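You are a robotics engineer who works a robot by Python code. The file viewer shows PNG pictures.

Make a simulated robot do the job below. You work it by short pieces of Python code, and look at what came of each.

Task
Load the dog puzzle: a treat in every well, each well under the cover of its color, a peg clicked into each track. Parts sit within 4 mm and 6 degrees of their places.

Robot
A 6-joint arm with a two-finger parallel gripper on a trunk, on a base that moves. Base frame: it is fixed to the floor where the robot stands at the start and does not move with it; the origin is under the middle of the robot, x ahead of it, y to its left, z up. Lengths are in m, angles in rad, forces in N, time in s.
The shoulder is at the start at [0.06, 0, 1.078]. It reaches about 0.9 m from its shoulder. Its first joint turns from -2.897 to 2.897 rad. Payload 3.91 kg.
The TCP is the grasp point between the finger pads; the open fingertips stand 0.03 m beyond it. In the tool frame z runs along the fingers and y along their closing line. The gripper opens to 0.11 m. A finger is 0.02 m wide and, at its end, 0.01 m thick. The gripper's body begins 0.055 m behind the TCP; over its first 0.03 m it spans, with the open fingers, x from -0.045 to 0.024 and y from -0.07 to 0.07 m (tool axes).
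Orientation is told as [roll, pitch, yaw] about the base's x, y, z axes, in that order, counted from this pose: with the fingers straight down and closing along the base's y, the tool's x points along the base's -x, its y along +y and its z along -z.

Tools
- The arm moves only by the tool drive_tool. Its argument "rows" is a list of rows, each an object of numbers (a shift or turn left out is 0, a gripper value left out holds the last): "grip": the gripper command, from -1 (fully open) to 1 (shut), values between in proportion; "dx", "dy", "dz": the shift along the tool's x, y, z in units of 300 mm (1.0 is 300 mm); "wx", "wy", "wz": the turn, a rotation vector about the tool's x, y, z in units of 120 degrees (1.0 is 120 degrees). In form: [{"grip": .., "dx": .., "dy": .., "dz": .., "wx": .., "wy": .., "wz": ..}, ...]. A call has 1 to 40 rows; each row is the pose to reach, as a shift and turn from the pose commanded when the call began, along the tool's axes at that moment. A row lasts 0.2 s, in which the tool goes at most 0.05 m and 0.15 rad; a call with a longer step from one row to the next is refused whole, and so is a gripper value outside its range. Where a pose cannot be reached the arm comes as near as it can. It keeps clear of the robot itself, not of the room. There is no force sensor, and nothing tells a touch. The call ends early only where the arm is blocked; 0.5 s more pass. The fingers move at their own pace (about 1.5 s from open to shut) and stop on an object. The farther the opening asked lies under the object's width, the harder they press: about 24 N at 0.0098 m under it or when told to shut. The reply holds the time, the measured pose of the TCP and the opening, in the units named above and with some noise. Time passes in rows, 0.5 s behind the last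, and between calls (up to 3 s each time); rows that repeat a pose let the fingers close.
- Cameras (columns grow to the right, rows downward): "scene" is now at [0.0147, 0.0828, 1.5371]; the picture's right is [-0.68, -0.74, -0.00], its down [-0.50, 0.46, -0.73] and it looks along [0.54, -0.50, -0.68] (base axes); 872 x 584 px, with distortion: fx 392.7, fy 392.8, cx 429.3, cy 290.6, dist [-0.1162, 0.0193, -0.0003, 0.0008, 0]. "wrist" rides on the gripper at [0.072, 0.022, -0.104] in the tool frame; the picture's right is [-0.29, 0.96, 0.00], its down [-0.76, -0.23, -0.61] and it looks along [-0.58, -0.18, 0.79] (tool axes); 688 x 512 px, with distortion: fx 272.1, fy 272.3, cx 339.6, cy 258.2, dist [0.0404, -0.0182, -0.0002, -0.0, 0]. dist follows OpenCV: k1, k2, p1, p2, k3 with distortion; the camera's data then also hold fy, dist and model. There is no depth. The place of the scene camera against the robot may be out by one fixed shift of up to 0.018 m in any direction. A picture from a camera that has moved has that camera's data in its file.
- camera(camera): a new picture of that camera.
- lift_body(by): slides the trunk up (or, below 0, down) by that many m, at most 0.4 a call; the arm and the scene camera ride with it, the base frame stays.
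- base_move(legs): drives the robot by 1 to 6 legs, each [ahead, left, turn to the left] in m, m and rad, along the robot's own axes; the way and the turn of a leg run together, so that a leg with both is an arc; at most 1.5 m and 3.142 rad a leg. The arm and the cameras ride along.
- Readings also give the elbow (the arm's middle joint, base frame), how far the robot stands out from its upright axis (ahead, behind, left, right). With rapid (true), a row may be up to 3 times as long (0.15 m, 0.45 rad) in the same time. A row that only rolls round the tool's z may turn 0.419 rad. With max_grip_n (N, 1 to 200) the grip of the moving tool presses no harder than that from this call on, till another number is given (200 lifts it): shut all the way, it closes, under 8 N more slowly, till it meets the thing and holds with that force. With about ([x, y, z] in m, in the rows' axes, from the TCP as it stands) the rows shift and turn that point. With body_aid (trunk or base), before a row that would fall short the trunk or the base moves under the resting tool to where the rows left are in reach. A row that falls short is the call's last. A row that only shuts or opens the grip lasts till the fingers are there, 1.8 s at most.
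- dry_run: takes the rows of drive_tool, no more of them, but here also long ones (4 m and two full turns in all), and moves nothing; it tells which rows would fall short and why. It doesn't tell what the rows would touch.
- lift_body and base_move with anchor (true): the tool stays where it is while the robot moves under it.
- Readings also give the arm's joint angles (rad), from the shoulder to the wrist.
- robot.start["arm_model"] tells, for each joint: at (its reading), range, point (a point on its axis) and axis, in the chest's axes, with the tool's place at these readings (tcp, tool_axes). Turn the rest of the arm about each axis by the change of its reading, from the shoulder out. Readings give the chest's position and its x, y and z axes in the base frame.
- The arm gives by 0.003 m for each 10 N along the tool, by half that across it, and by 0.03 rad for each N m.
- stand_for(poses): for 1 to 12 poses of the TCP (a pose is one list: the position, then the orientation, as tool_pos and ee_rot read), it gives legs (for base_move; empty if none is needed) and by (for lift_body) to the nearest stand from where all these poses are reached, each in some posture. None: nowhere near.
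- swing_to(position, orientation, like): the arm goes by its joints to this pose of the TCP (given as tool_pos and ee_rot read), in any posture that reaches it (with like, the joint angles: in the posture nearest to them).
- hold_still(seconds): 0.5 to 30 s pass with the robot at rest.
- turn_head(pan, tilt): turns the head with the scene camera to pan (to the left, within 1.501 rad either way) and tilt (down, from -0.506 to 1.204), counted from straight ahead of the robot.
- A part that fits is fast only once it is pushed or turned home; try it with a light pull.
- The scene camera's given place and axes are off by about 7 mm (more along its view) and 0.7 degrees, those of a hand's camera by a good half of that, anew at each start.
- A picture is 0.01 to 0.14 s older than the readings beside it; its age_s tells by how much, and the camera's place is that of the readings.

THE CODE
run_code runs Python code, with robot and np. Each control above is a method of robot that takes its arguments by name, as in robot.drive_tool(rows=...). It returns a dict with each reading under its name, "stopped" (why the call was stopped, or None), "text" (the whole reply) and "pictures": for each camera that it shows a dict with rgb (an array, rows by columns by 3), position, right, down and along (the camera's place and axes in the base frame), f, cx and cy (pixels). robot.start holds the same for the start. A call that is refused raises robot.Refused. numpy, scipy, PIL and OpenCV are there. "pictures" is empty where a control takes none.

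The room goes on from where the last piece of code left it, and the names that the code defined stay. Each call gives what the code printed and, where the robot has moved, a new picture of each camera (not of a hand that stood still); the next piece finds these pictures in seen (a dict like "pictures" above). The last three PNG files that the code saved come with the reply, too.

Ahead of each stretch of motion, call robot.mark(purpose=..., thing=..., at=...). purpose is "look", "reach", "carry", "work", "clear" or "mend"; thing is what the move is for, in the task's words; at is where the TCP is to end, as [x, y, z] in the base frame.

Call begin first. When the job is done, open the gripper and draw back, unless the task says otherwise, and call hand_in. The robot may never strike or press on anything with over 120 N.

Request:
begin()

```text
The code runs in /workdir/runs/start0.
clock: 0.0
tool_pos: [0.0289, -0.4058, 1.0852]
ee_rot: [0.0, 0.001, 0.0]
width: 0.1101
joint angles: [1.646, 0.358, 0.0, 1.55, 0.0, 1.234, -1.646]
elbow: [0.0516, -0.0974, 1.4289]
trunk travel left (down, up): [-0.518, 0.072]
robot x, y, heading: [-0.0012, -0.0006, 0.004]
stands out: [0.296, 0.296, 0.296, 0.476]
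chest position: [-0.0001, -0.0009, 1.0772]
chest axes: [[1.0, 0.0, 0.0003], [0.0, 1.0, 0.0004], [-0.0003, -0.0004, 1.0]]
head pan, tilt: [-0.745, 0.745]
at 0 s; pictures: scene, wrist
```

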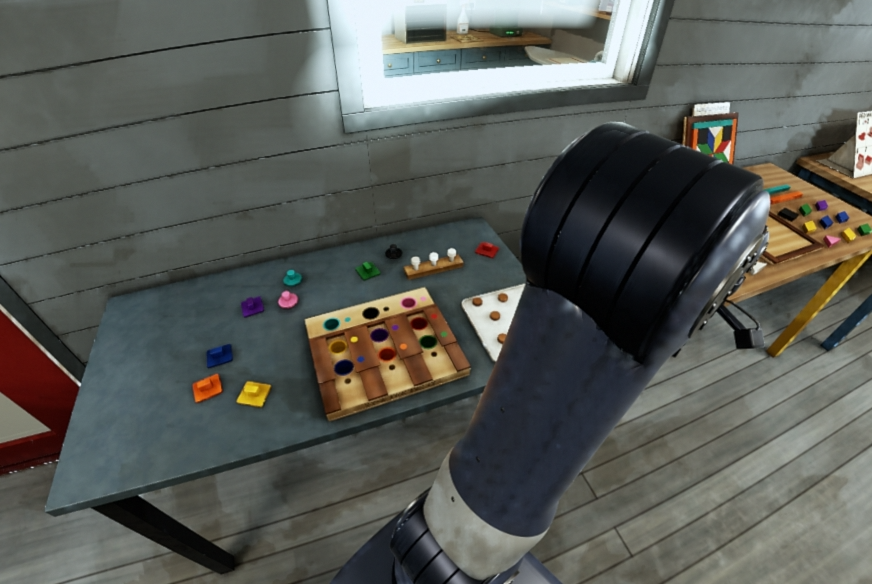

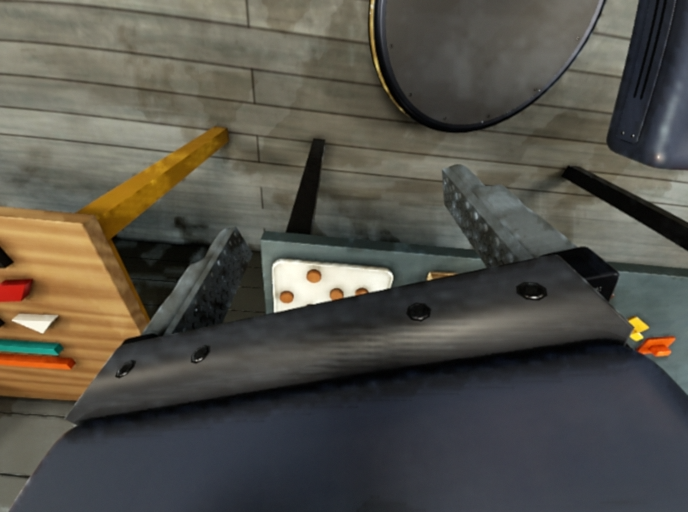

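```python
import pprint, cv2
from PIL import Image
s=robot.start
for k,v in s.items():
    if k!='pictures': print(k, v)
for c,p in s['pictures'].items():
    print(c,{k:v for k,v in p.items() if k!='rgb'})
im=s['pictures']['scene']['rgb']
Image.fromarray(im[220:440,170:540]).resize((370*4,220*4),Image.LANCZOS).save('a.png')
print([m for m in dir(robot) if not m.startswith('_')])
```

```text
stopped None
text clock: 0.0
tool_pos: [0.0289, -0.4058, 1.0852]
ee_rot: [0.0, 0.001, 0.0]
width: 0.1101
joint angles: [1.646, 0.358, 0.0, 1.55, 0.0, 1.234, -1.646]
elbow: [0.0516, -0.0974, 1.4289]
trunk travel left (down, up): [-0.518, 0.072]
robot x, y, heading: [-0.0012, -0.0006, 0.004]
stands out: [0.296, 0.296, 0.296, 0.476]
chest position: [-0.0001, -0.0009, 1.0772]
chest axes: [[1.0, 0.0, 0.0003], [0.0, 1.0, 0.0004], [-0.0003, -0.0004, 1.0]]
head pan, tilt: [-0.745, 0.745]
clock 0.0
tool_pos [0.0289, -0.4058, 1.0852]
ee_rot [0.0, 0.001, 0.0]
width 0.1101
joint angles [1.646, 0.358, 0.0, 1.55, 0.0, 1.234, -1.646]
elbow [0.0516, -0.0974, 1.4289]
trunk travel left (down, up) [-0.518, 0.072]
robot x, y, heading [-0.0012, -0.0006, 0.004]
stands out [0.296, 0.296, 0.296, 0.476]
chest position [-0.0001, -0.0009, 1.0772]
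chest axes [[1.0, 0.0, 0.0003], [0.0, 1.0, 0.0004], [-0.0003, -0.0004, 1.0]]
head pan, tilt [-0.745, 0.745]
arm_model {'at': [1.64567, 0.35779, 0.0, 1.55003, -0.00017, 1.23377, -1.64532], 'range': [[-2.86234, 2.86234], [-1.46608, 2.05949], [0.0, 0.0], [0.03491, 2.6529], [-2.86234, 2.86234], [-2.00713, 2.00713], [-3.00197, 3.00197]], 'point': [[0.0603, 0.0004, -0.1655], [0.0604, 0.0004, 0.0001], [0.0576, -0.0377, 0.1024], [0.0531, -0.0985, 0.3516], [0.0462, -0.1898, 0.2878], [0.0301, -0.4049, 0.2123], [0.03, -0.4049, 0.1423]], 'axis': [[-0.0003, -0.0004, -1.0], [0.9972, -0.0748, -0.0003], [0.0, 0.0, 0.0], [0.9972, -0.0748, -0.0003], [-0.0707, -0.9412, -0.3303], [0.9972, -0.0747, -0.0005], [-0.0006, -0.0004, -1.0]], 'slides': [False, False, False, False, False, False, False], 'tcp': [0.0299, -0.405, 0.0073], 'tool_axes': [[-1.0, 0.0003, 0.0006], [0.0003, 1.0, -0.0004], [-0.0006, -0.0004, -1.0]]}
scene {'position': array([0.0147, 0.0828, 1.5371]), 'right': array([-6.780e-01, -7.351e-01, -5.000e-04]), 'down': array([-0.4986,  0.4604, -0.7344]), 'along': array([ 0.5401, -0.4977, -0.6787]), 'f': 392.7, 'cx': 429.3, 'cy': 290.6, 'fy': 392.8, 'dist': array([-0.1162,  0.0193, -0.0003,  0.0008,  0.    ]), 'model': 'radial', 'age_s': 0.026}
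wrist {'position': array([-0.0431, -0.3842,  1.189 ]), 'right': array([2.902e-01, 9.570e-01, 9.000e-04]), 'down': array([ 0.7594, -0.2308,  0.6083]), 'along': array([ 0.5823, -0.1759, -0.7937]), 'f': 272.1, 'cx': 339.6, 'cy': 258.2, 'fy': 272.3, 'dist': array([ 0.0404, -0.0182, -0.0002, -0.    ,  0.    ]), 'model': 'radial', 'age_s': 0.049}
['Refused', 'start']
at 0 s; pictures: a.png
```

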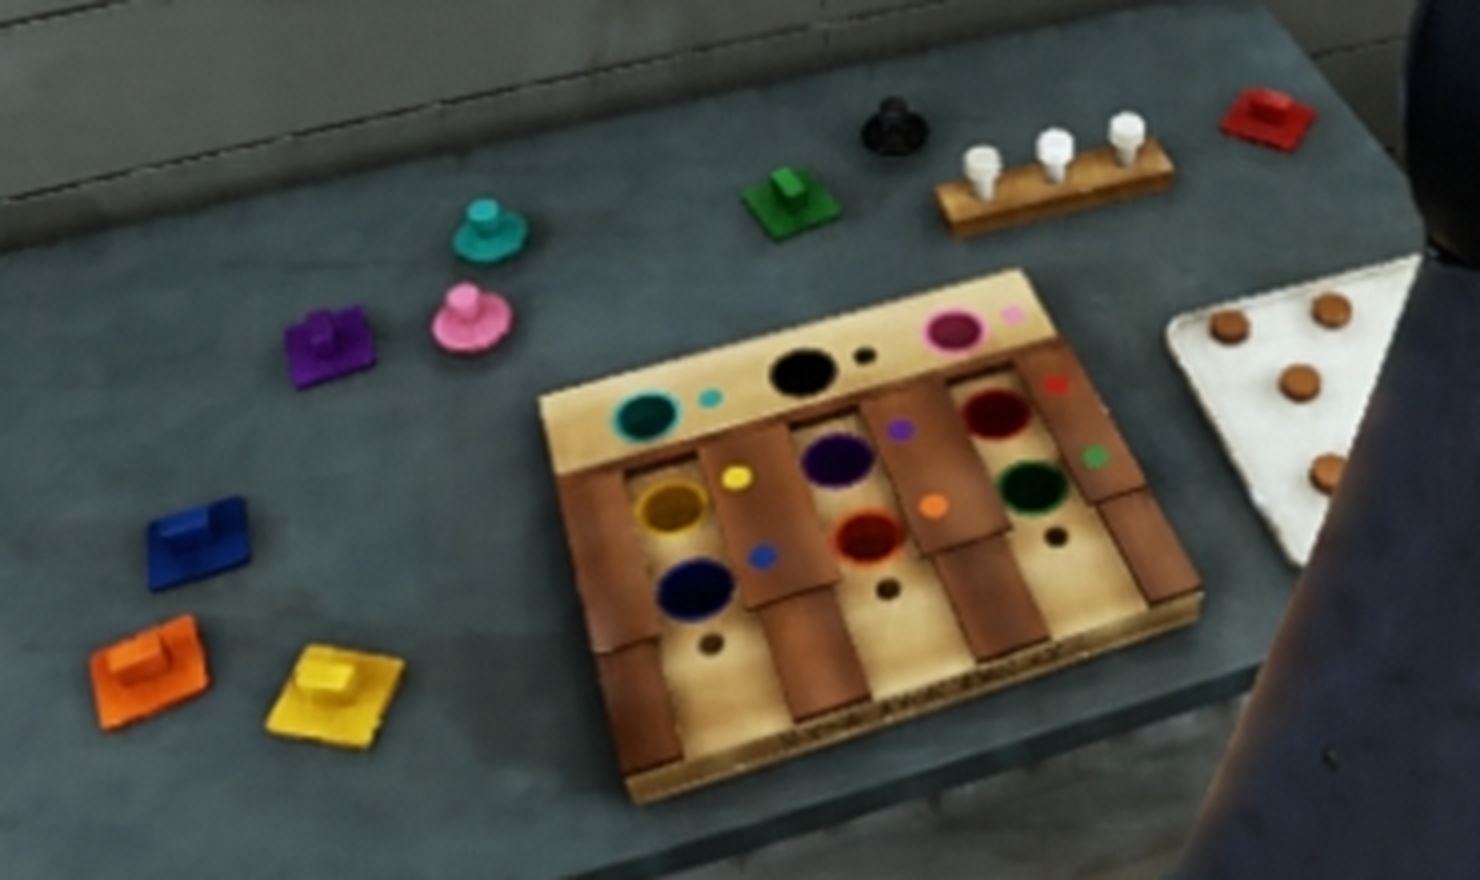

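```python
def K(p): return np.array([[p['f'],0,p['cx']],[0,p.get('fy',p['f']),p['cy']],[0,0,1.]])
def Rc(p): return np.array([p['right'],p['down'],p['along']]).T
def ray(p,uv):
    n=cv2.undistortPointsIter(np.array([[uv]],float),K(p),np.array(p['dist'],float),None,None,(3,100,1e-9))[0,0]
    d=Rc(p)@np.array([n[0],n[1],1.]); return np.array(p['position'],float),d/np.linalg.norm(d)
def onz(p,uv,z):
    o,d=ray(p,uv); return o+d*(z-o[2])/d[2]
def proj(p,X):
    X=np.atleast_2d(np.array(X,float)); c=(X-p['position'])@Rc(p)
    return cv2.projectPoints(c,np.zeros(3),np.zeros(3),K(p),np.array(p['dist'],float))[0][:,0]
def tri(obs):
    A=np.zeros((3,3));b=np.zeros(3);rs=[]
    for p,uv in obs:
        o,d=ray(p,uv);M=np.eye(3)-np.outer(d,d);A+=M;b+=M@o;rs.append((o,M))
    X=np.linalg.solve(A,b);return X,[np.linalg.norm(M@(X-o)) for o,M in rs]
def crop(p,x0,y0,x1,y1,s,fn,grid=0,gain=1):
    im=p['rgb'][y0:y1,x0:x1]
    if gain!=1: im=(255*(im/255.)**(1/gain)).astype(np.uint8)
    im=cv2.resize(im,None,fx=s,fy=s,interpolation=cv2.INTER_CUBIC)
    if grid:
        for x in range((x0//grid+1)*grid,x1,grid):
            X=int((x-x0+.5)*s);cv2.line(im,(X,0),(X,8),(255,255,0),1);cv2.putText(im,str(x),(X-12,20),0,.4,(255,255,0),1)
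        for y in range((y0//grid+1)*grid,y1,grid):
            Y=int((y-y0+.5)*s);cv2.line(im,(0,Y),(8,Y),(255,255,0),1);cv2.putText(im,str(y),(10,Y+4),0,.4,(255,255,0),1)
    Image.fromarray(im).save(fn)
np.set_printoptions(precision=4,suppress=True,linewidth=160)
S0=s['pictures']['scene'];W0=s['pictures']['wrist']
print(tri([(S0,(254,392)),(W0,(638,327))]))
print(tri([(S0,(207,388)),(W0,(657,346))]))
crop(S0,290,275,490,430,7,'a.png',20)
crop(W0,250,220,480,330,5,'b.png',20)
for z in (.72,.76,.8):
    print(z,[onz(S0,u,z)[:2] for u in [(48,512),(108,297),(484,219),(328,415),(470,368),(305,319),(425,287)]])
```

```text
(array([0.58  , 0.0605, 0.8319]), [np.float64(0.013237109315766271), np.float64(0.013237109315766342)])
(array([0.6747, 0.1343, 0.8222]), [np.float64(0.007165515934328367), np.float64(0.007165515934328145)])
0.72 [array([0.7049, 0.5344]), array([1.3567, 0.279 ]), array([ 0.8204, -0.9459]), array([ 0.512 , -0.0557]), array([ 0.3821, -0.396 ]), array([ 0.8192, -0.1718]), array([ 0.686 , -0.5177])]
0.76 [array([0.6711, 0.5123]), array([1.291 , 0.2694]), array([ 0.781 , -0.8956]), array([ 0.4877, -0.0489]), array([ 0.3641, -0.3726]), array([ 0.7798, -0.1593]), array([ 0.6532, -0.4883])]
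0.8 [array([0.6374, 0.4902]), array([1.2253, 0.2598]), array([ 0.7415, -0.8452]), array([ 0.4633, -0.0421]), array([ 0.3461, -0.3491]), array([ 0.7404, -0.1469]), array([ 0.6203, -0.4589])]
at 0 s; pictures: a.png, b.png
```

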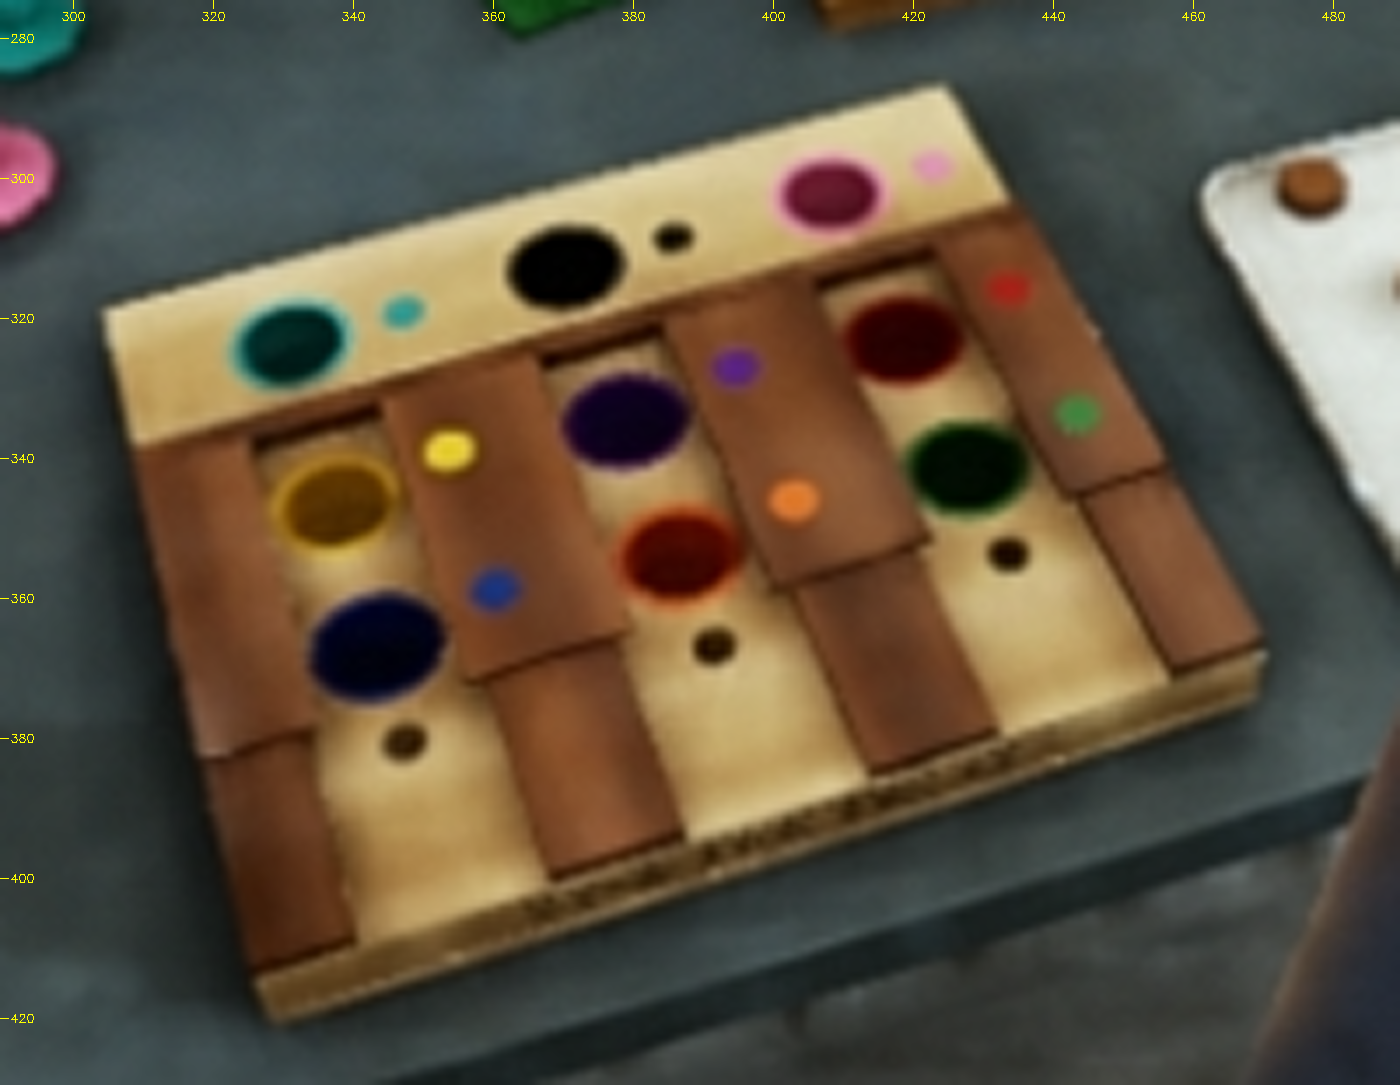

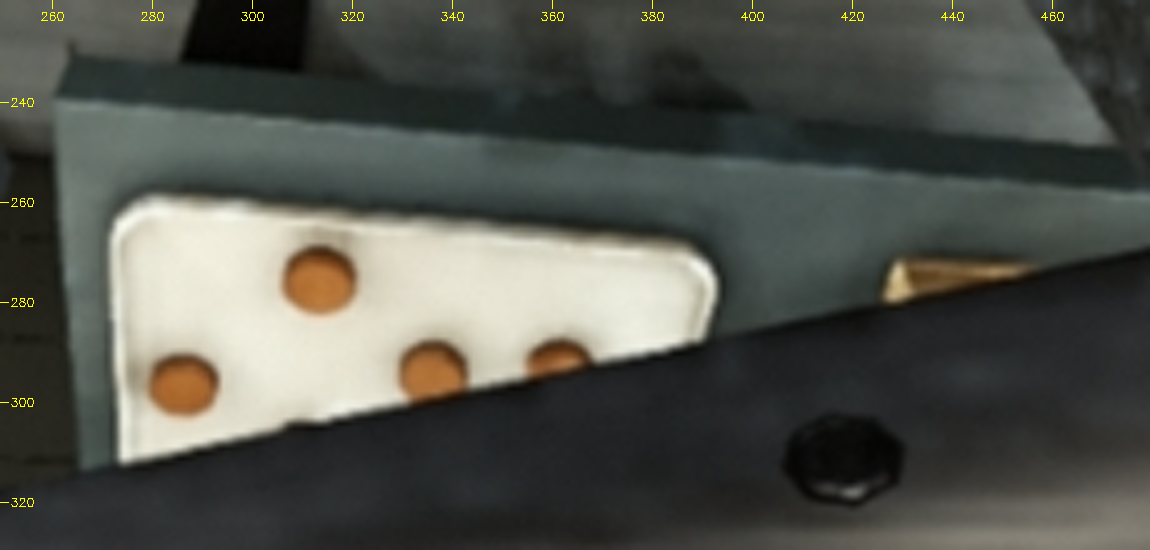

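```python
pts=dict(orange=(207,388),yellow=(254,393),blue=(220,355),purple=(252,307),pinkc=(288,300),teal=(292,278),green=(368,271),black=(394,252),red=(487,249),rackL=(409,276),rackR=(462,263),trayFL=(462,300),trayNL=(494,360),bNL=(327,416),bNR=(470,370),bFL=(305,321),bFR=(425,289),tNL=(46,510),tFL=(108,297),tFR=(484,219),tedge=(320,438),tedge2=(482,386))
for z in (.80,.82):
  print(z)
  for k,u in pts.items(): print(k,onz(S0,u,z)[:2])
  for u in [(261,240),(478,258),(273,260),(392,270),(313.5,276),(286.5,297),(336,294),(361.5,293),(430,272)]: print('w',u,onz(W0,u,z)[:2])
print(robot.stand_for(poses=[[0.67,0.13,0.84,0,0,0],[0.68,-0.8,0.84,0,0,0],[0.85,-0.15,0.84,0,0,0],[0.3,-0.6,0.84,0,0,0]]))
```

```text
0.8
orange [0.704  0.1327]
yellow [0.6191 0.054 ]
blue [0.7768 0.072 ]
purple [ 0.8793 -0.0599]
pinkc [ 0.836  -0.1476]
teal [ 0.9122 -0.2006]
green [ 0.7856 -0.383 ]
black [ 0.8052 -0.4968]
red [ 0.6198 -0.7209]
rackL [ 0.6866 -0.4568]
rackR [ 0.6244 -0.6123]
trayFL [ 0.514  -0.4972]
trayNL [ 0.3234 -0.4069]
bNL [ 0.4627 -0.0392]
bNR [ 0.3423 -0.3451]
bFL [ 0.7341 -0.1433]
bFR [ 0.6142 -0.4534]
tNL [0.6442 0.493 ]
tFL [1.2253 0.2598]
tFR [ 0.7415 -0.8452]
tedge [ 0.43   -0.0014]
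tedge2 [ 0.2946 -0.3329]
w (261, 240) [ 0.1658 -0.5875]
w (478, 258) [ 0.3137 -0.2339]
w (273, 260) [ 0.2112 -0.5867]
w (392, 270) [ 0.2971 -0.3851]
w (313.5, 276) [ 0.2685 -0.5301]
w (286.5, 297) [ 0.3054 -0.6014]
w (336, 294) [ 0.3265 -0.5035]
w (361.5, 293) [ 0.3387 -0.454 ]
w (430, 272) [ 0.3224 -0.3184]
0.82
orange [0.6853 0.1313]
yellow [0.6027 0.0548]
blue [0.7561 0.0723]
purple [ 0.8559 -0.056 ]
pinkc [ 0.8137 -0.1413]
teal [ 0.8878 -0.1929]
green [ 0.7647 -0.3703]
black [ 0.7838 -0.4811]
red [ 0.6034 -0.6991]
rackL [ 0.6683 -0.4421]
rackR [ 0.6078 -0.5935]
trayFL [ 0.5004 -0.4815]
trayNL [ 0.315  -0.3936]
bNL [ 0.4506 -0.0359]
bNR [ 0.3334 -0.3334]
bFL [ 0.7146 -0.1371]
bFR [ 0.5979 -0.4388]
tNL [0.6271 0.4819]
tFL [1.1924 0.255 ]
tFR [ 0.7218 -0.82  ]
tedge [0.4187 0.0008]
tedge2 [ 0.287  -0.3217]
w (261, 240) [ 0.1551 -0.577 ]
w (478, 258) [ 0.2954 -0.2416]
w (273, 260) [ 0.1982 -0.5763]
w (392, 270) [ 0.2796 -0.3851]
w (313.5, 276) [ 0.2525 -0.5226]
w (286.5, 297) [ 0.2875 -0.5903]
w (336, 294) [ 0.3075 -0.4974]
w (361.5, 293) [ 0.319  -0.4504]
w (430, 272) [ 0.3036 -0.3218]
{'stopped': None, 'text': 'legs: None\nby: None', 'legs': None, 'by': None, 'pictures': {}}
at 0 s; pictures: scene, wrist
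```

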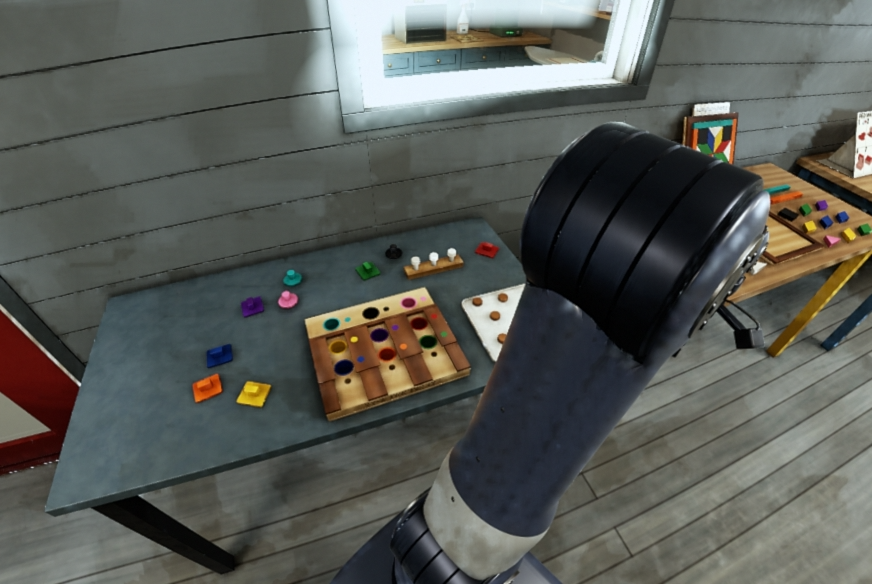

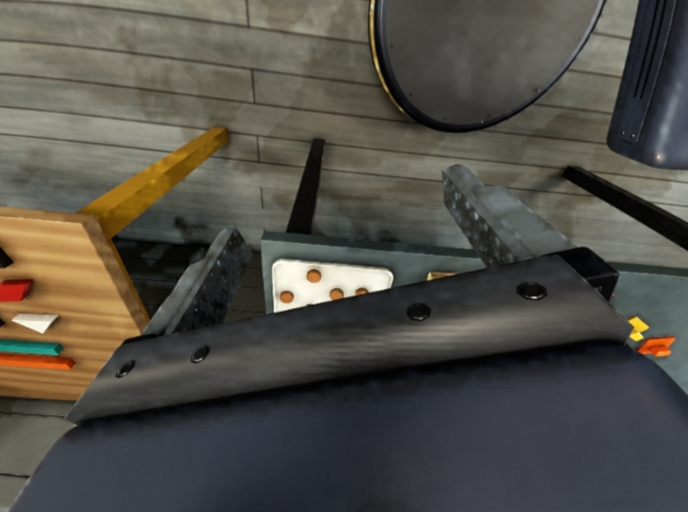

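```python
def topview(p,z,org,yaw,arange,lrange,res,fn=None,gain=1,tick=0.05):
    a=np.array([np.cos(yaw),np.sin(yaw),0]);l=np.array([-a[1],a[0],0])
    A=np.arange(arange[1],arange[0],-res);L=np.arange(lrange[1],lrange[0],-res)
    X=np.array([org[0],org[1],z])+A[:,None,None]*a+L[None,:,None]*l
    c=(X.reshape(-1,3)-p['position'])@Rc(p)
    x=c[:,0]/c[:,2];y=c[:,1]/c[:,2];r2=x*x+y*y;k1,k2,p1,p2,k3=p['dist']
    f=1+k1*r2+k2*r2*r2
    u=(x*f+2*p1*x*y+p2*(r2+2*x*x))*p['f']+p['cx'];v=(y*f+p1*(r2+2*y*y)+2*p2*x*y)*p['fy']+p['cy']
    u[(c[:,2]<=0)|(r2>3.5)]=-10
    im=cv2.remap(p['rgb'],u.reshape(len(A),-1).astype('f4'),v.reshape(len(A),-1).astype('f4'),cv2.INTER_CUBIC)
    if gain!=1: im=(255*(im/255.)**(1/gain)).astype(np.uint8)
    if tick:
        for t in np.arange(np.ceil(arange[0]/tick)*tick,arange[1],tick):
            Y=int(round((arange[1]-t)/res));cv2.line(im,(0,Y),(10,Y),(255,255,0),1);cv2.putText(im,'%.3f'%t,(12,Y+4),0,.35,(255,255,0),1)
        for t in np.arange(np.ceil(lrange[0]/tick)*tick,lrange[1],tick):
            Y=int(round((lrange[1]-t)/res));cv2.line(im,(Y,0),(Y,10),(255,255,0),1);cv2.putText(im,'%.3f'%t,(Y-16,22),0,.35,(255,255,0),1)
    if fn: Image.fromarray(im).save(fn)
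    return im
topview(S0,0.81,(0,0),np.radians(-23),(0.35,1.0),(-0.5,0.48),0.0007,'a.png')
print(tri([(S0,(502,338.5)),(W0,(361.5,293))]), tri([(S0,(470.5,368)),(W0,(430,272))]))
crop(S0,180,260,320,420,8,'b.png',20)
crop(S0,345,230,515,290,8,'c.png',20,gain=1.3)
```

```text
(array([ 0.3427, -0.4582,  0.8062]), [np.float64(0.008497160525195498), np.float64(0.008497160525195491)]) (array([ 0.3225, -0.3269,  0.8194]), [np.float64(0.014951961054881533), np.float64(0.014951961054881576)])
at 0 s; pictures: a.png, b.png, c.png
```

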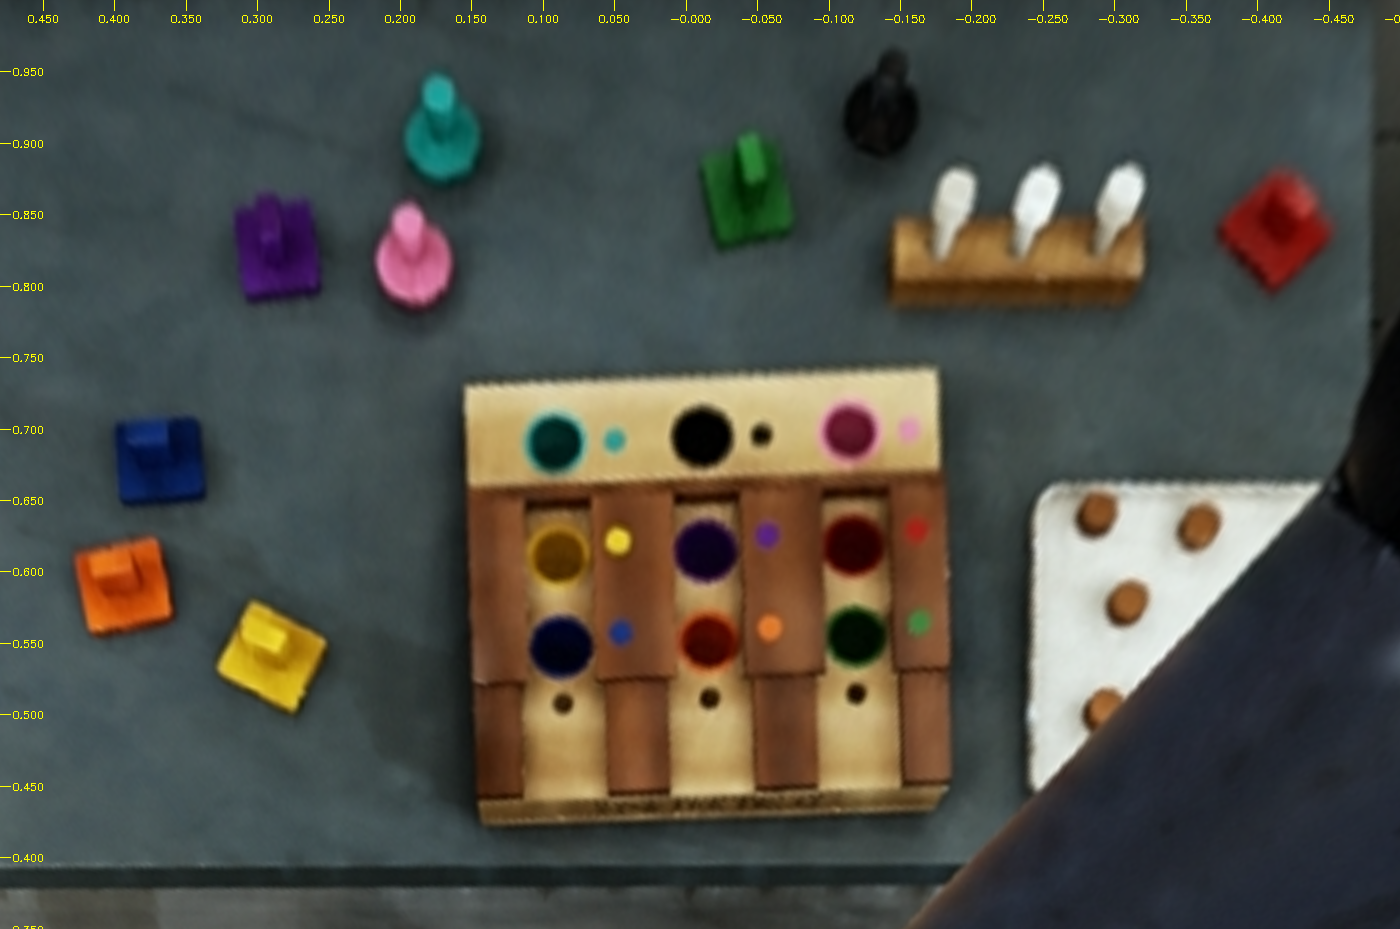

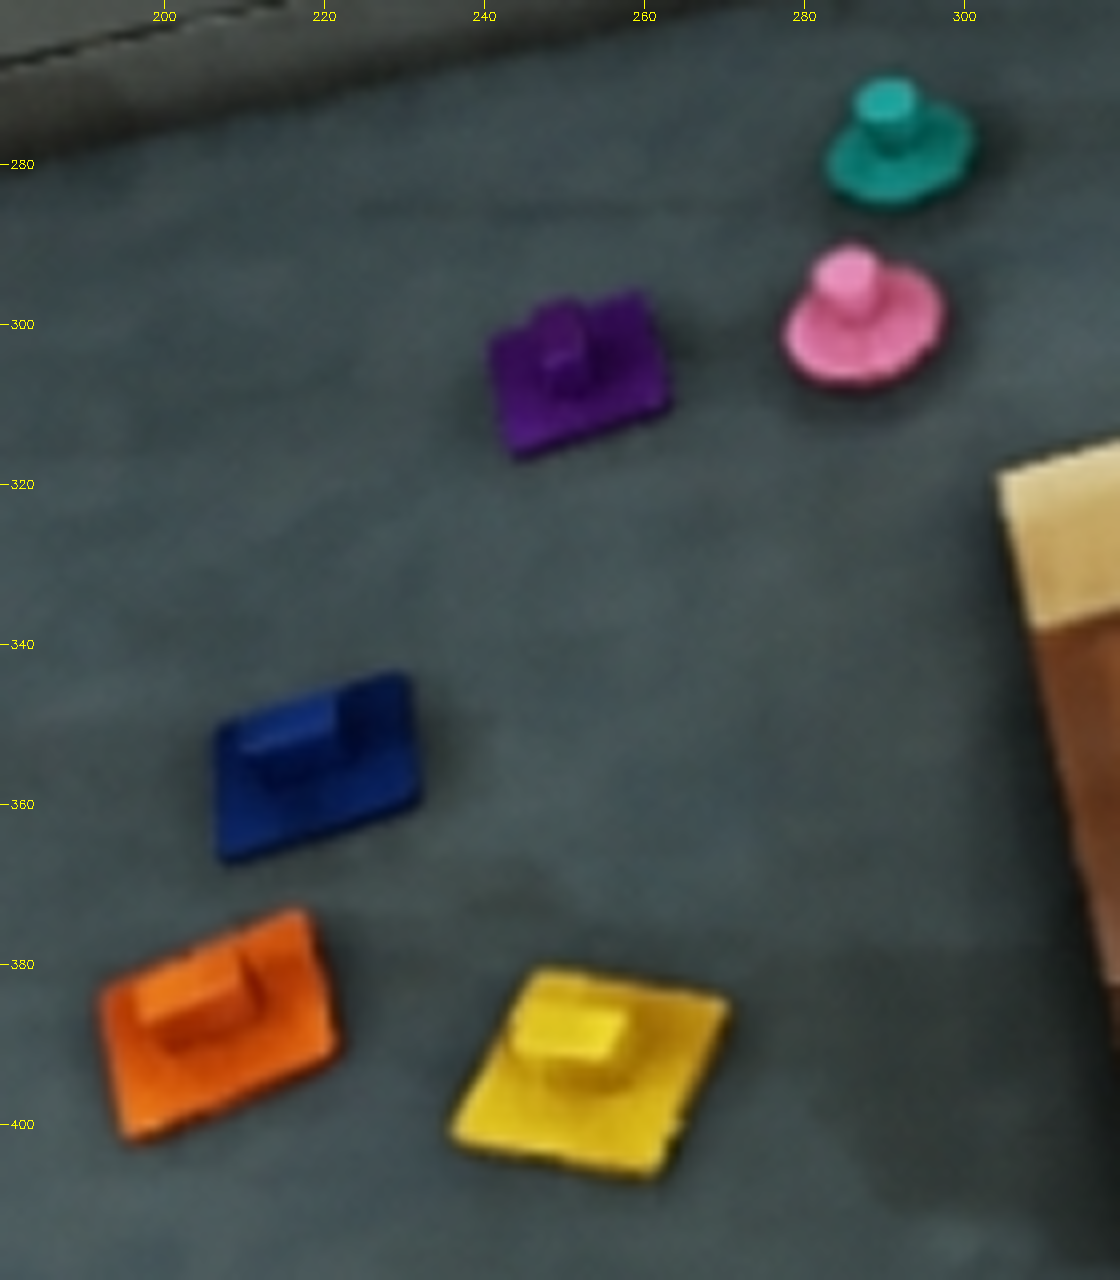

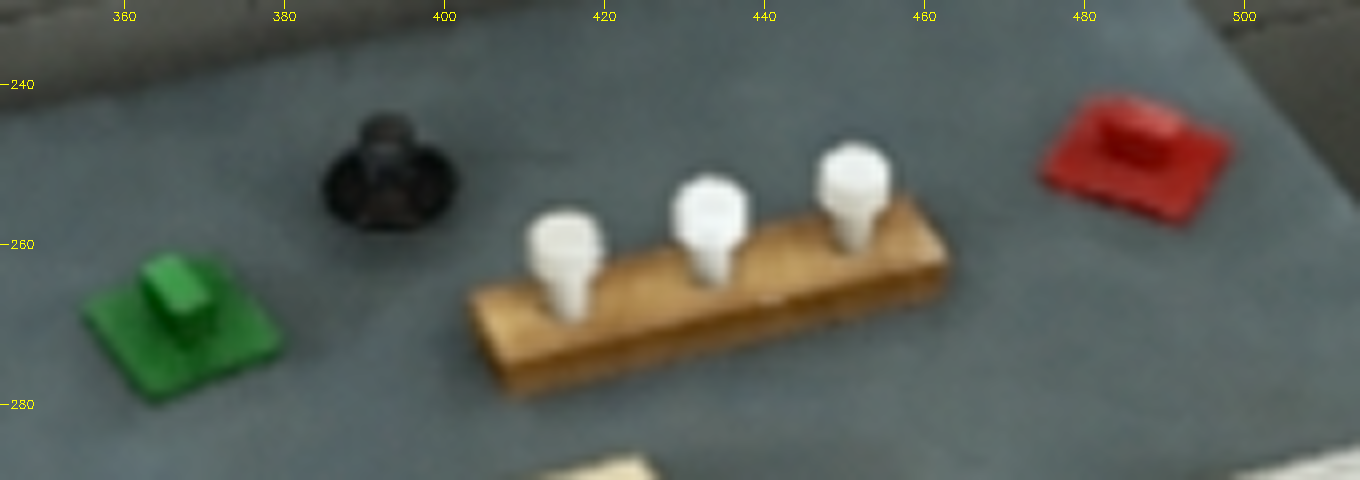

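```python
from scipy.spatial.transform import Rotation as Rot
R0=np.array([[-1,0,0],[0,1,0],[0,0,-1.]])
def Rof(rpy): return Rot.from_euler('xyz',rpy).as_matrix()@R0
def row_to(p0,Rm0,p,Rm,grip=None):
    d=Rm0.T@(np.array(p)-p0)/0.3; w=Rot.from_matrix(Rm0.T@Rm).as_rotvec()/np.radians(120)
    r=dict(dx=d[0],dy=d[1],dz=d[2],wx=w[0],wy=w[1],wz=w[2]); r={k:float(v) for k,v in r.items()}
    if grip is not None: r['grip']=float(grip)
    return r
for r_ in (0.16,0.18,0.2,0.22,0.24,0.66,0.68,0.69,0.70,0.71):
  for z in (0.835,0.90):
    o=robot.stand_for(poses=[[0.06+r_,0,z,0,0,0]]); print(r_,z,o['legs'],o['by'])
print(onz(W0,(318,140),0), onz(W0,(568,173),0), onz(S0,(230,570),0), onz(W0,(222,131),0))
p0=np.array(s['tool_pos']);Rm0=Rof(s['ee_rot'])
for r_ in (0.2,0.23,0.68):
    print(robot.dry_run(rows=[row_to(p0,Rm0,[0.4,-0.2,0.95],R0),row_to(p0,Rm0,[0.06+r_,0,0.92],R0),row_to(p0,Rm0,[0.06+r_,0,0.84],R0)])['text'])
```

```text
0.16 0.835 [[-0.075, 0.0, 0.0]] 0.0
0.16 0.9 [[-0.075, 0.0, 0.0]] 0.0
0.18 0.835 [[-0.075, 0.0, 0.0]] 0.0
0.18 0.9 [] -0.1
0.2 0.835 [[0.0, 0.075, 0.0]] 0.0
0.2 0.9 [] -0.1
0.22 0.835 [] 0.0
0.22 0.9 [] 0.0
0.24 0.835 [] 0.0
0.24 0.9 [] 0.0
0.66 0.835 [[0.15, 0.0, 0.0]] 0.0
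0.66 0.9 [[0.15, 0.0, 0.0]] 0.0
0.68 0.835 [[0.15, 0.0, 0.0]] 0.0
0.68 0.9 [[0.15, 0.0, 0.0]] 0.0
0.69 0.835 [[0.15, 0.0, 0.0]] 0.0
0.69 0.9 [[0.15, 0.0, 0.0]] 0.0
0.7 0.835 [[0.15, 0.0, 0.0]] 0.0
0.7 0.9 [[0.15, 0.0, 0.0]] 0.0
0.71 0.835 [[0.15, 0.0, 0.0]] 0.0
0.71 0.9 [[0.15, 0.0, 0.0]] 0.0
[ 0.2184 -0.5552  0.    ] [0.6711 0.4438 0.    ] [0.6628 0.4199 0.    ] [ 0.077  -0.9128  0.    ]
every row is in reach
every row is in reach
every row is in reach
at 0 s; pictures: scene, wrist
```

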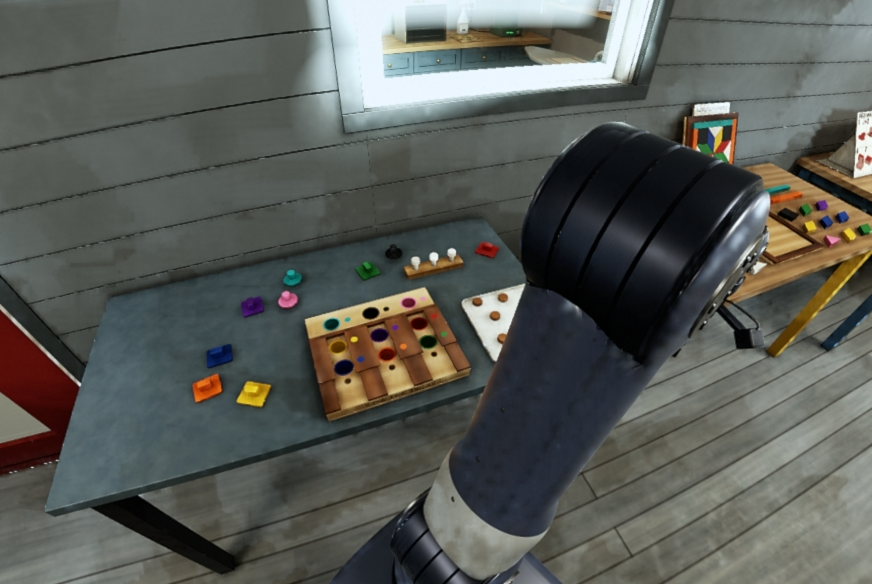

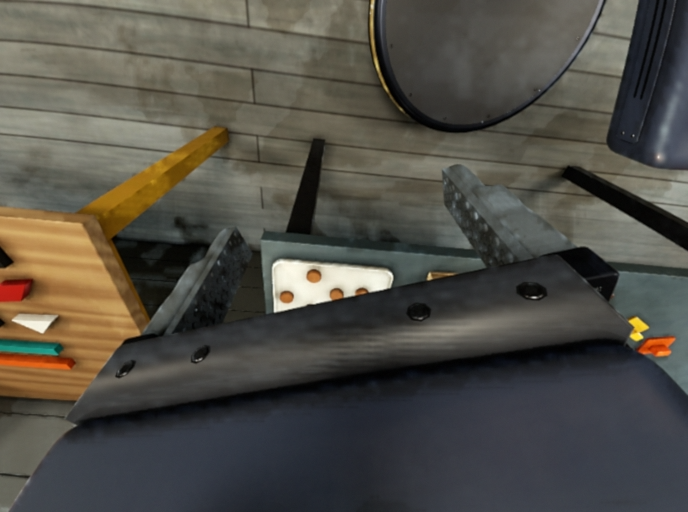

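```python
for r_ in (0.16,0.17,0.18,0.19,0.69,0.695,0.70,0.71):
    print(r_,robot.dry_run(rows=[row_to(p0,Rm0,[0.4,-0.2,0.95],R0),row_to(p0,Rm0,[0.06+r_,0,0.90],R0),row_to(p0,Rm0,[0.06+r_,0,0.84],R0)])['text'])
```

```text
0.16 would fall short: row 3 (row 3: the arm would meet the robot's body; short by 0.06 m and 0.0 rad; the last pose is in reach with the trunk moved by -0.1 m; with body_aid the robot looks for a place from which the rows are in reach)
0.17 would fall short: row 3 (row 3: the arm would meet the robot's body; short by 0.046 m and 0.0 rad; another posture of the arm reaches the last pose; with body_aid the robot looks for a place from which the rows are in reach)
0.18 every row is in reach
0.19 every row is in reach
0.69 every row is in reach
0.695 every row is in reach
0.7 would fall short: row 2 (row 2: joint 3 at its end (1 is at the shoulder); short by 0.004 m and 0.0 rad; no clear posture reaches the last pose from here; it does with the base 0.1 m ahead and 0.0 to the left; it does with the tool turned by [0.0, -0.262, 0.0] rad about the base axes; with body_aid the robot looks for a place from which the rows are in reach)
0.71 would fall short: row 2, 3 (row 2: joint 3 at its end (1 is at the shoulder); short by 0.014 m and 0.0 rad; no clear posture reaches the last pose from here; it does with the base 0.1 m ahead and 0.0 to the left; it does with the tool turned by [0.367, -0.367, 0.0] rad about the base axes; with body_aid the robot looks for a place from which the rows are in reach)
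at 0 s; pictures: scene, wrist
```

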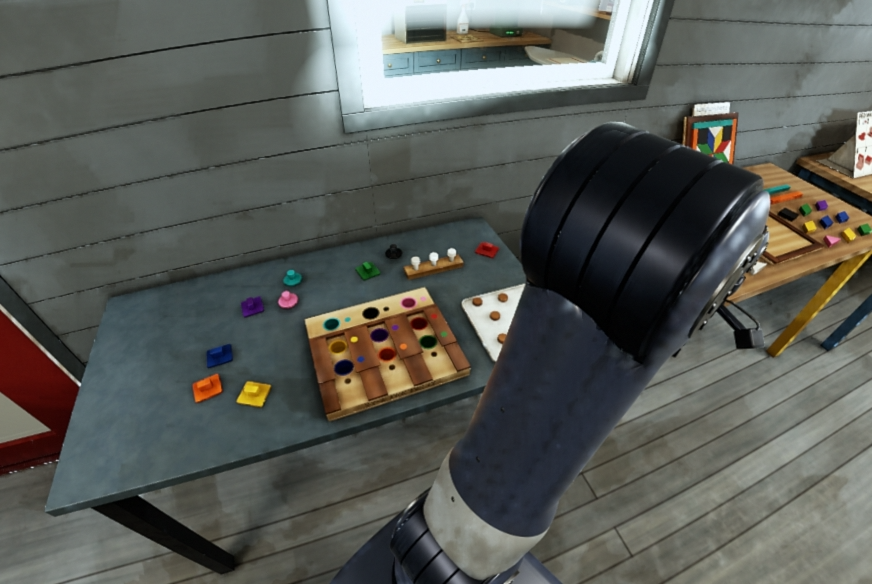

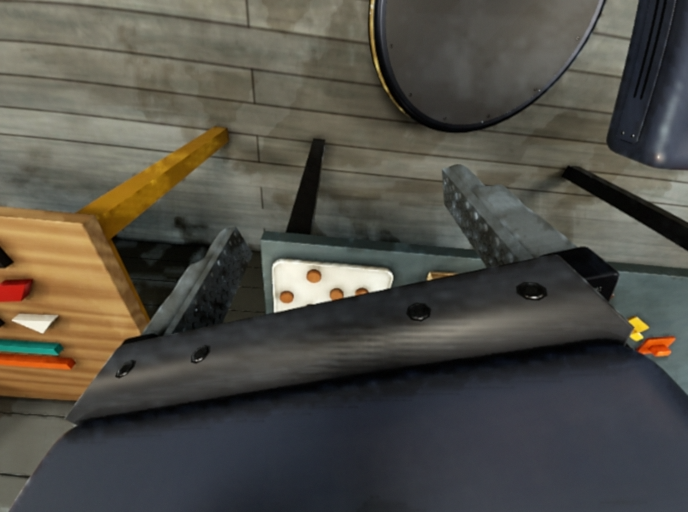

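```python
robot.mark(purpose="reach",thing="treats and dog puzzle",at=[0.034,-0.53,1.085])
o=robot.base_move(legs=[[0.182,-0.111,-0.38]]);print(o['text'])
robot.mark(purpose="look",thing="dog puzzle",at=o['tool_pos'])
o=robot.turn_head(pan=-0.2,tilt=1.05);print(o['text'])
```

```text
clock: 1.9
tool_pos: [0.0339, -0.5285, 1.0848]
ee_rot: [0.002, 0.0, -0.377]
width: 0.1101
joint angles: [1.646, 0.358, 0.0, 1.552, 0.0, 1.234, -1.646]
elbow: [0.1689, -0.254, 1.4308]
trunk travel left (down, up): [-0.518, 0.072]
robot x, y, heading: [0.1502, -0.143, -0.368]
stands out: [0.296, 0.296, 0.296, 0.476]
chest position: [0.1545, -0.1401, 1.0782]
chest axes: [[0.9301, -0.3672, 0.0003], [0.3672, 0.9301, 0.0004], [-0.0004, -0.0003, 1.0]]
head pan, tilt: [-0.745, 0.745]
clock: 3.3
tool_pos: [0.034, -0.5284, 1.0848]
ee_rot: [-0.001, 0.0, -0.376]
width: 0.1101
joint angles: [1.646, 0.358, 0.0, 1.552, 0.0, 1.234, -1.646]
elbow: [0.1689, -0.254, 1.4308]
trunk travel left (down, up): [-0.518, 0.072]
robot x, y, heading: [0.1502, -0.1429, -0.368]
stands out: [0.296, 0.296, 0.296, 0.476]
chest position: [0.1544, -0.14, 1.0782]
chest axes: [[0.9302, -0.367, 0.0003], [0.367, 0.9302, 0.0004], [-0.0005, -0.0002, 1.0]]
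head pan, tilt: [-0.202, 1.052]
at 3 s; pictures: scene, wrist
```

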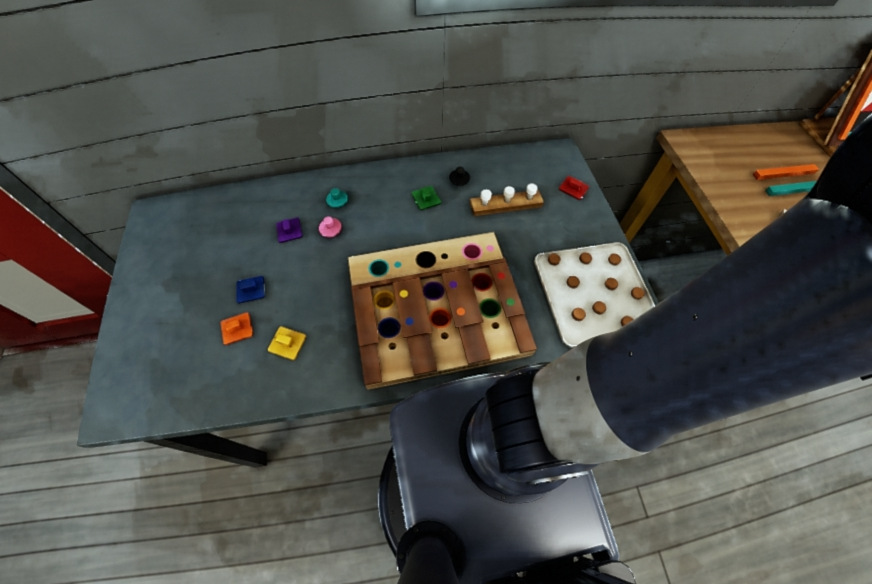

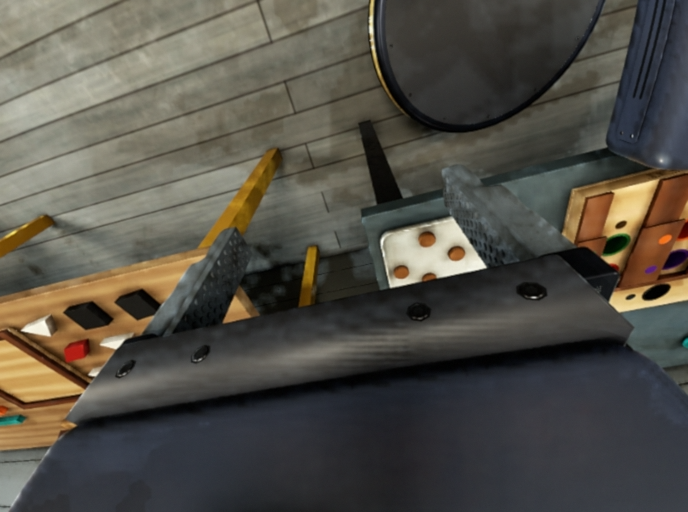

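```python
S1=seen['scene'];W1=seen['wrist']
for i in range(4):
    o=robot.camera(camera='wrist');p=o['pictures']['wrist'];print(p['position'],p['right'],p['along'],o.get('tool_pos'),o.get('ee_rot'),p['age_s'])
print(o['text'])
print(S1['position'],S1['along'])
def avgpic(cam,n=4):
    ps=[robot.camera(camera=cam)['pictures'][cam] for i in range(n)]
    p=dict(ps[-1]);p['rgb']=np.mean([q['rgb'] for q in ps],0).round().astype(np.uint8)
    p['position']=np.mean([q['position'] for q in ps],0)
    M=np.mean([Rc(q) for q in ps],0);U,_,Vt=np.linalg.svd(M);M=U@Vt
    p['right'],p['down'],p['along']=M.T
    return p
S1=avgpic('scene');W1=avgpic('wrist')
crop(S1,335,220,665,400,4,'a.png',20)
crop(W1,350,140,688,360,4,'b.png',20)
```

```text
[-0.0253 -0.481   1.1887] [0.6223 0.7827 0.0008] [ 0.4768 -0.3781 -0.7936] None None 0.05
[-0.0253 -0.481   1.1887] [0.6223 0.7827 0.0008] [ 0.4768 -0.3781 -0.7936] None None 0.05
[-0.0253 -0.481   1.1887] [0.6223 0.7827 0.0008] [ 0.4768 -0.3781 -0.7936] None None 0.05
[-0.0253 -0.481   1.1887] [0.6223 0.7827 0.0008] [ 0.4768 -0.3781 -0.7936] None None 0.05
taken
[ 0.2214 -0.0199  1.5091] [ 0.416  -0.2709 -0.8681]
at 3 s; pictures: a.png, b.png
```

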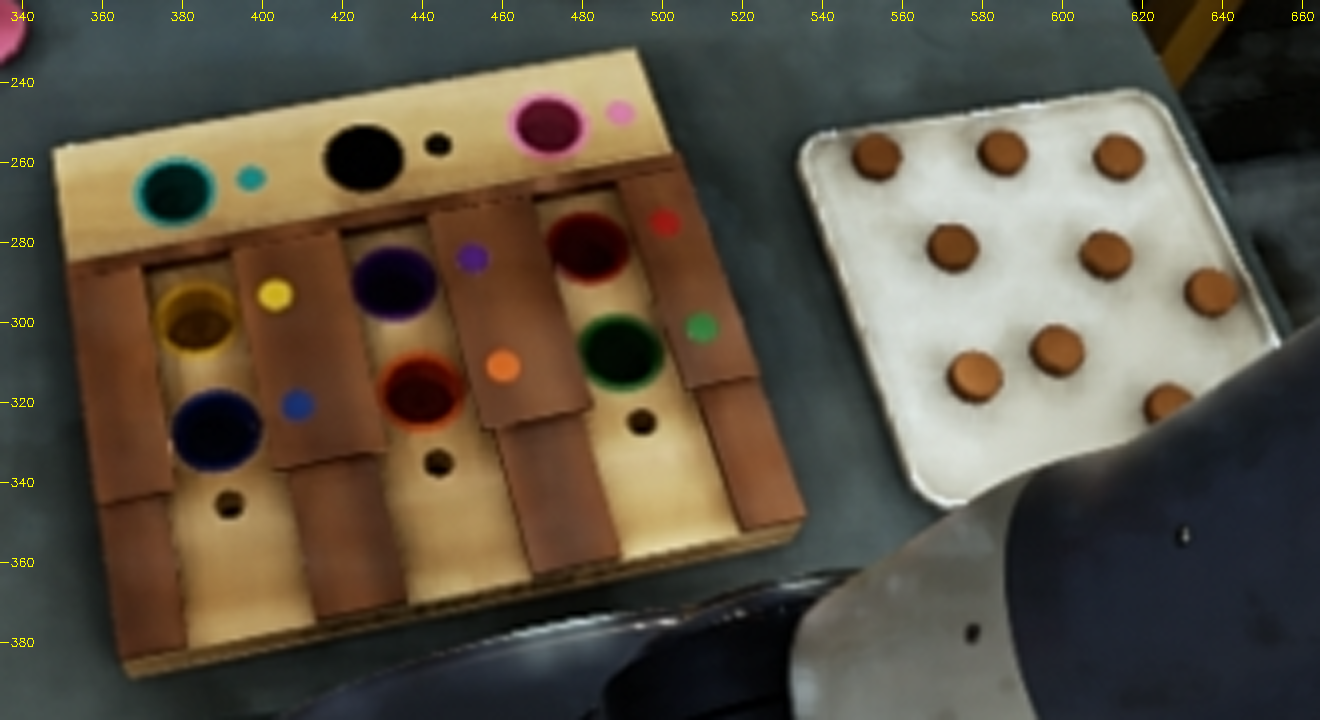

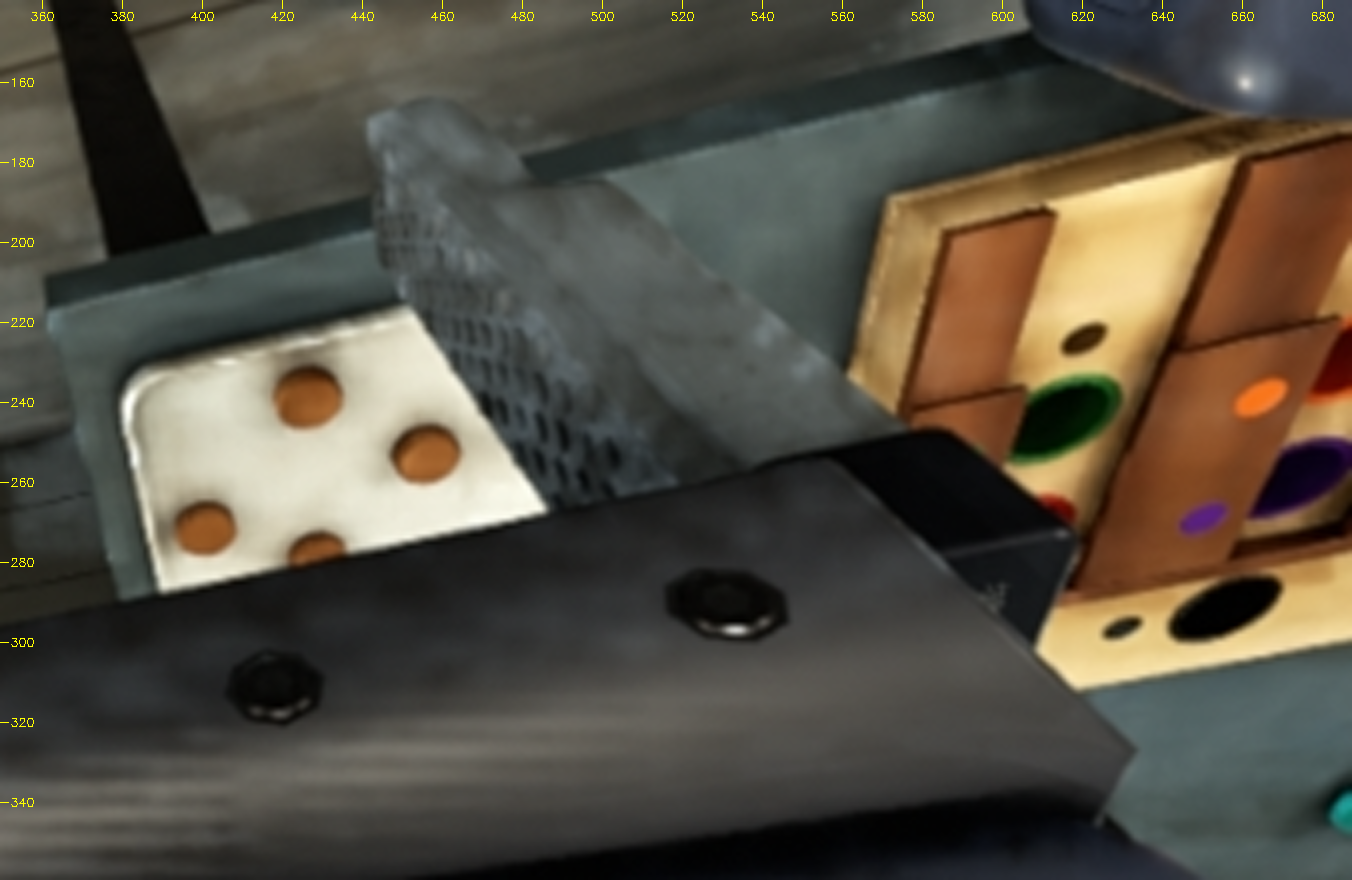

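```python
def cp(x0,y0,s_,X,Y): return (x0+X/s_-0.5,y0+Y/s_-0.5)
a0=lambda X,Y:cp(290,275,7,X,Y); a1=lambda X,Y:cp(335,220,4,X,Y); w1=lambda X,Y:cp(350,140,4,X,Y); w0=lambda X,Y:cp(250,220,5,X,Y)
F={'d_orange':[(S0,a0(794,500)),(S1,a1(503,366)),(W1,w1(1261,398))],
'd_purple':[(S0,a0(736,368)),(S1,a1(472,258)),(W1,w1(1204,519))],
'd_black':[(S0,a0(673,237)),(S1,a1(438,145)),(W1,w1(1122,628))],
'hole3':[(S0,a0(1008,555)),(S1,a1(641,422)),(W1,w1(1084,339))],
'w_black':[(S0,a0(566,268)),(S1,a1(364,158)),(W1,w1(1225,608))],
't_a':[(S1,a1(1057,351)),(W0,w0(433,372)),(W1,w1(426,454))],
't_b':[(S1,a1(1211,292)),(W0,w0(184,385)),(W1,w1(205,528))],
't_c':[(S1,a1(1168,408)),(W0,w0(319,280)),(W1,w1(308,397))],
}
for k,v in F.items():
    print(k,*tri(v)[0:1],np.array(tri(v)[1]),'| first two',tri(v[:2])[0],'| last two',tri(v[1:])[0],np.array(tri(v[1:])[1]))
topview(S1,0.80,(0,0),np.radians(-21),(0.35,1.0),(-0.52,0.46),0.0007,'a.png')
crop(S1,210,175,360,370,6,'b.png',20)
crop(S1,400,155,600,225,7,'c.png',20,gain=1.3)
```

```text
d_orange [ 0.4641 -0.2489  0.8478] [0.0059 0.005  0.0103] | first two [ 0.4676 -0.2517  0.8503] | last two [ 0.465  -0.2467  0.8434] [0.0074 0.0074]
d_purple [ 0.5211 -0.2708  0.8477] [0.006  0.0046 0.0098] | first two [ 0.5232 -0.2728  0.852 ] | last two [ 0.5225 -0.2686  0.8432] [0.0068 0.0068]
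d_black [ 0.5922 -0.2989  0.837 ] [0.0064 0.004  0.0099] | first two [ 0.5907 -0.2987  0.8464] | last two [ 0.5936 -0.2969  0.8325] [0.0066 0.0066]
hole3 [ 0.4086 -0.2908  0.8351] [0.0061 0.0054 0.0107] | first two [ 0.4131 -0.2944  0.8361] | last two [ 0.4094 -0.2886  0.8304] [0.0077 0.0077]
w_black [ 0.6054 -0.2616  0.8378] [0.006  0.0045 0.0101] | first two [ 0.6061 -0.263   0.8441] | last two [ 0.6068 -0.2596  0.8335] [0.0071 0.0071]
t_a [ 0.3302 -0.5039  0.8011] [0.0087 0.0036 0.0062] | first two [ 0.3337 -0.509   0.7975] | last two [ 0.3099 -0.4977  0.8181] [0.0006 0.0006]
t_b [ 0.3094 -0.6032  0.7984] [0.0084 0.003  0.0065] | first two [ 0.3127 -0.6095  0.7949] | last two [ 0.2874 -0.5907  0.8189] [0.0003 0.0003]
t_c [ 0.2738 -0.5314  0.7978] [0.0094 0.0037 0.0072] | first two [ 0.2776 -0.5381  0.7928] | last two [ 0.2518 -0.5225  0.8202] [0.0005 0.0005]
at 3 s; pictures: a.png, b.png, c.png
```

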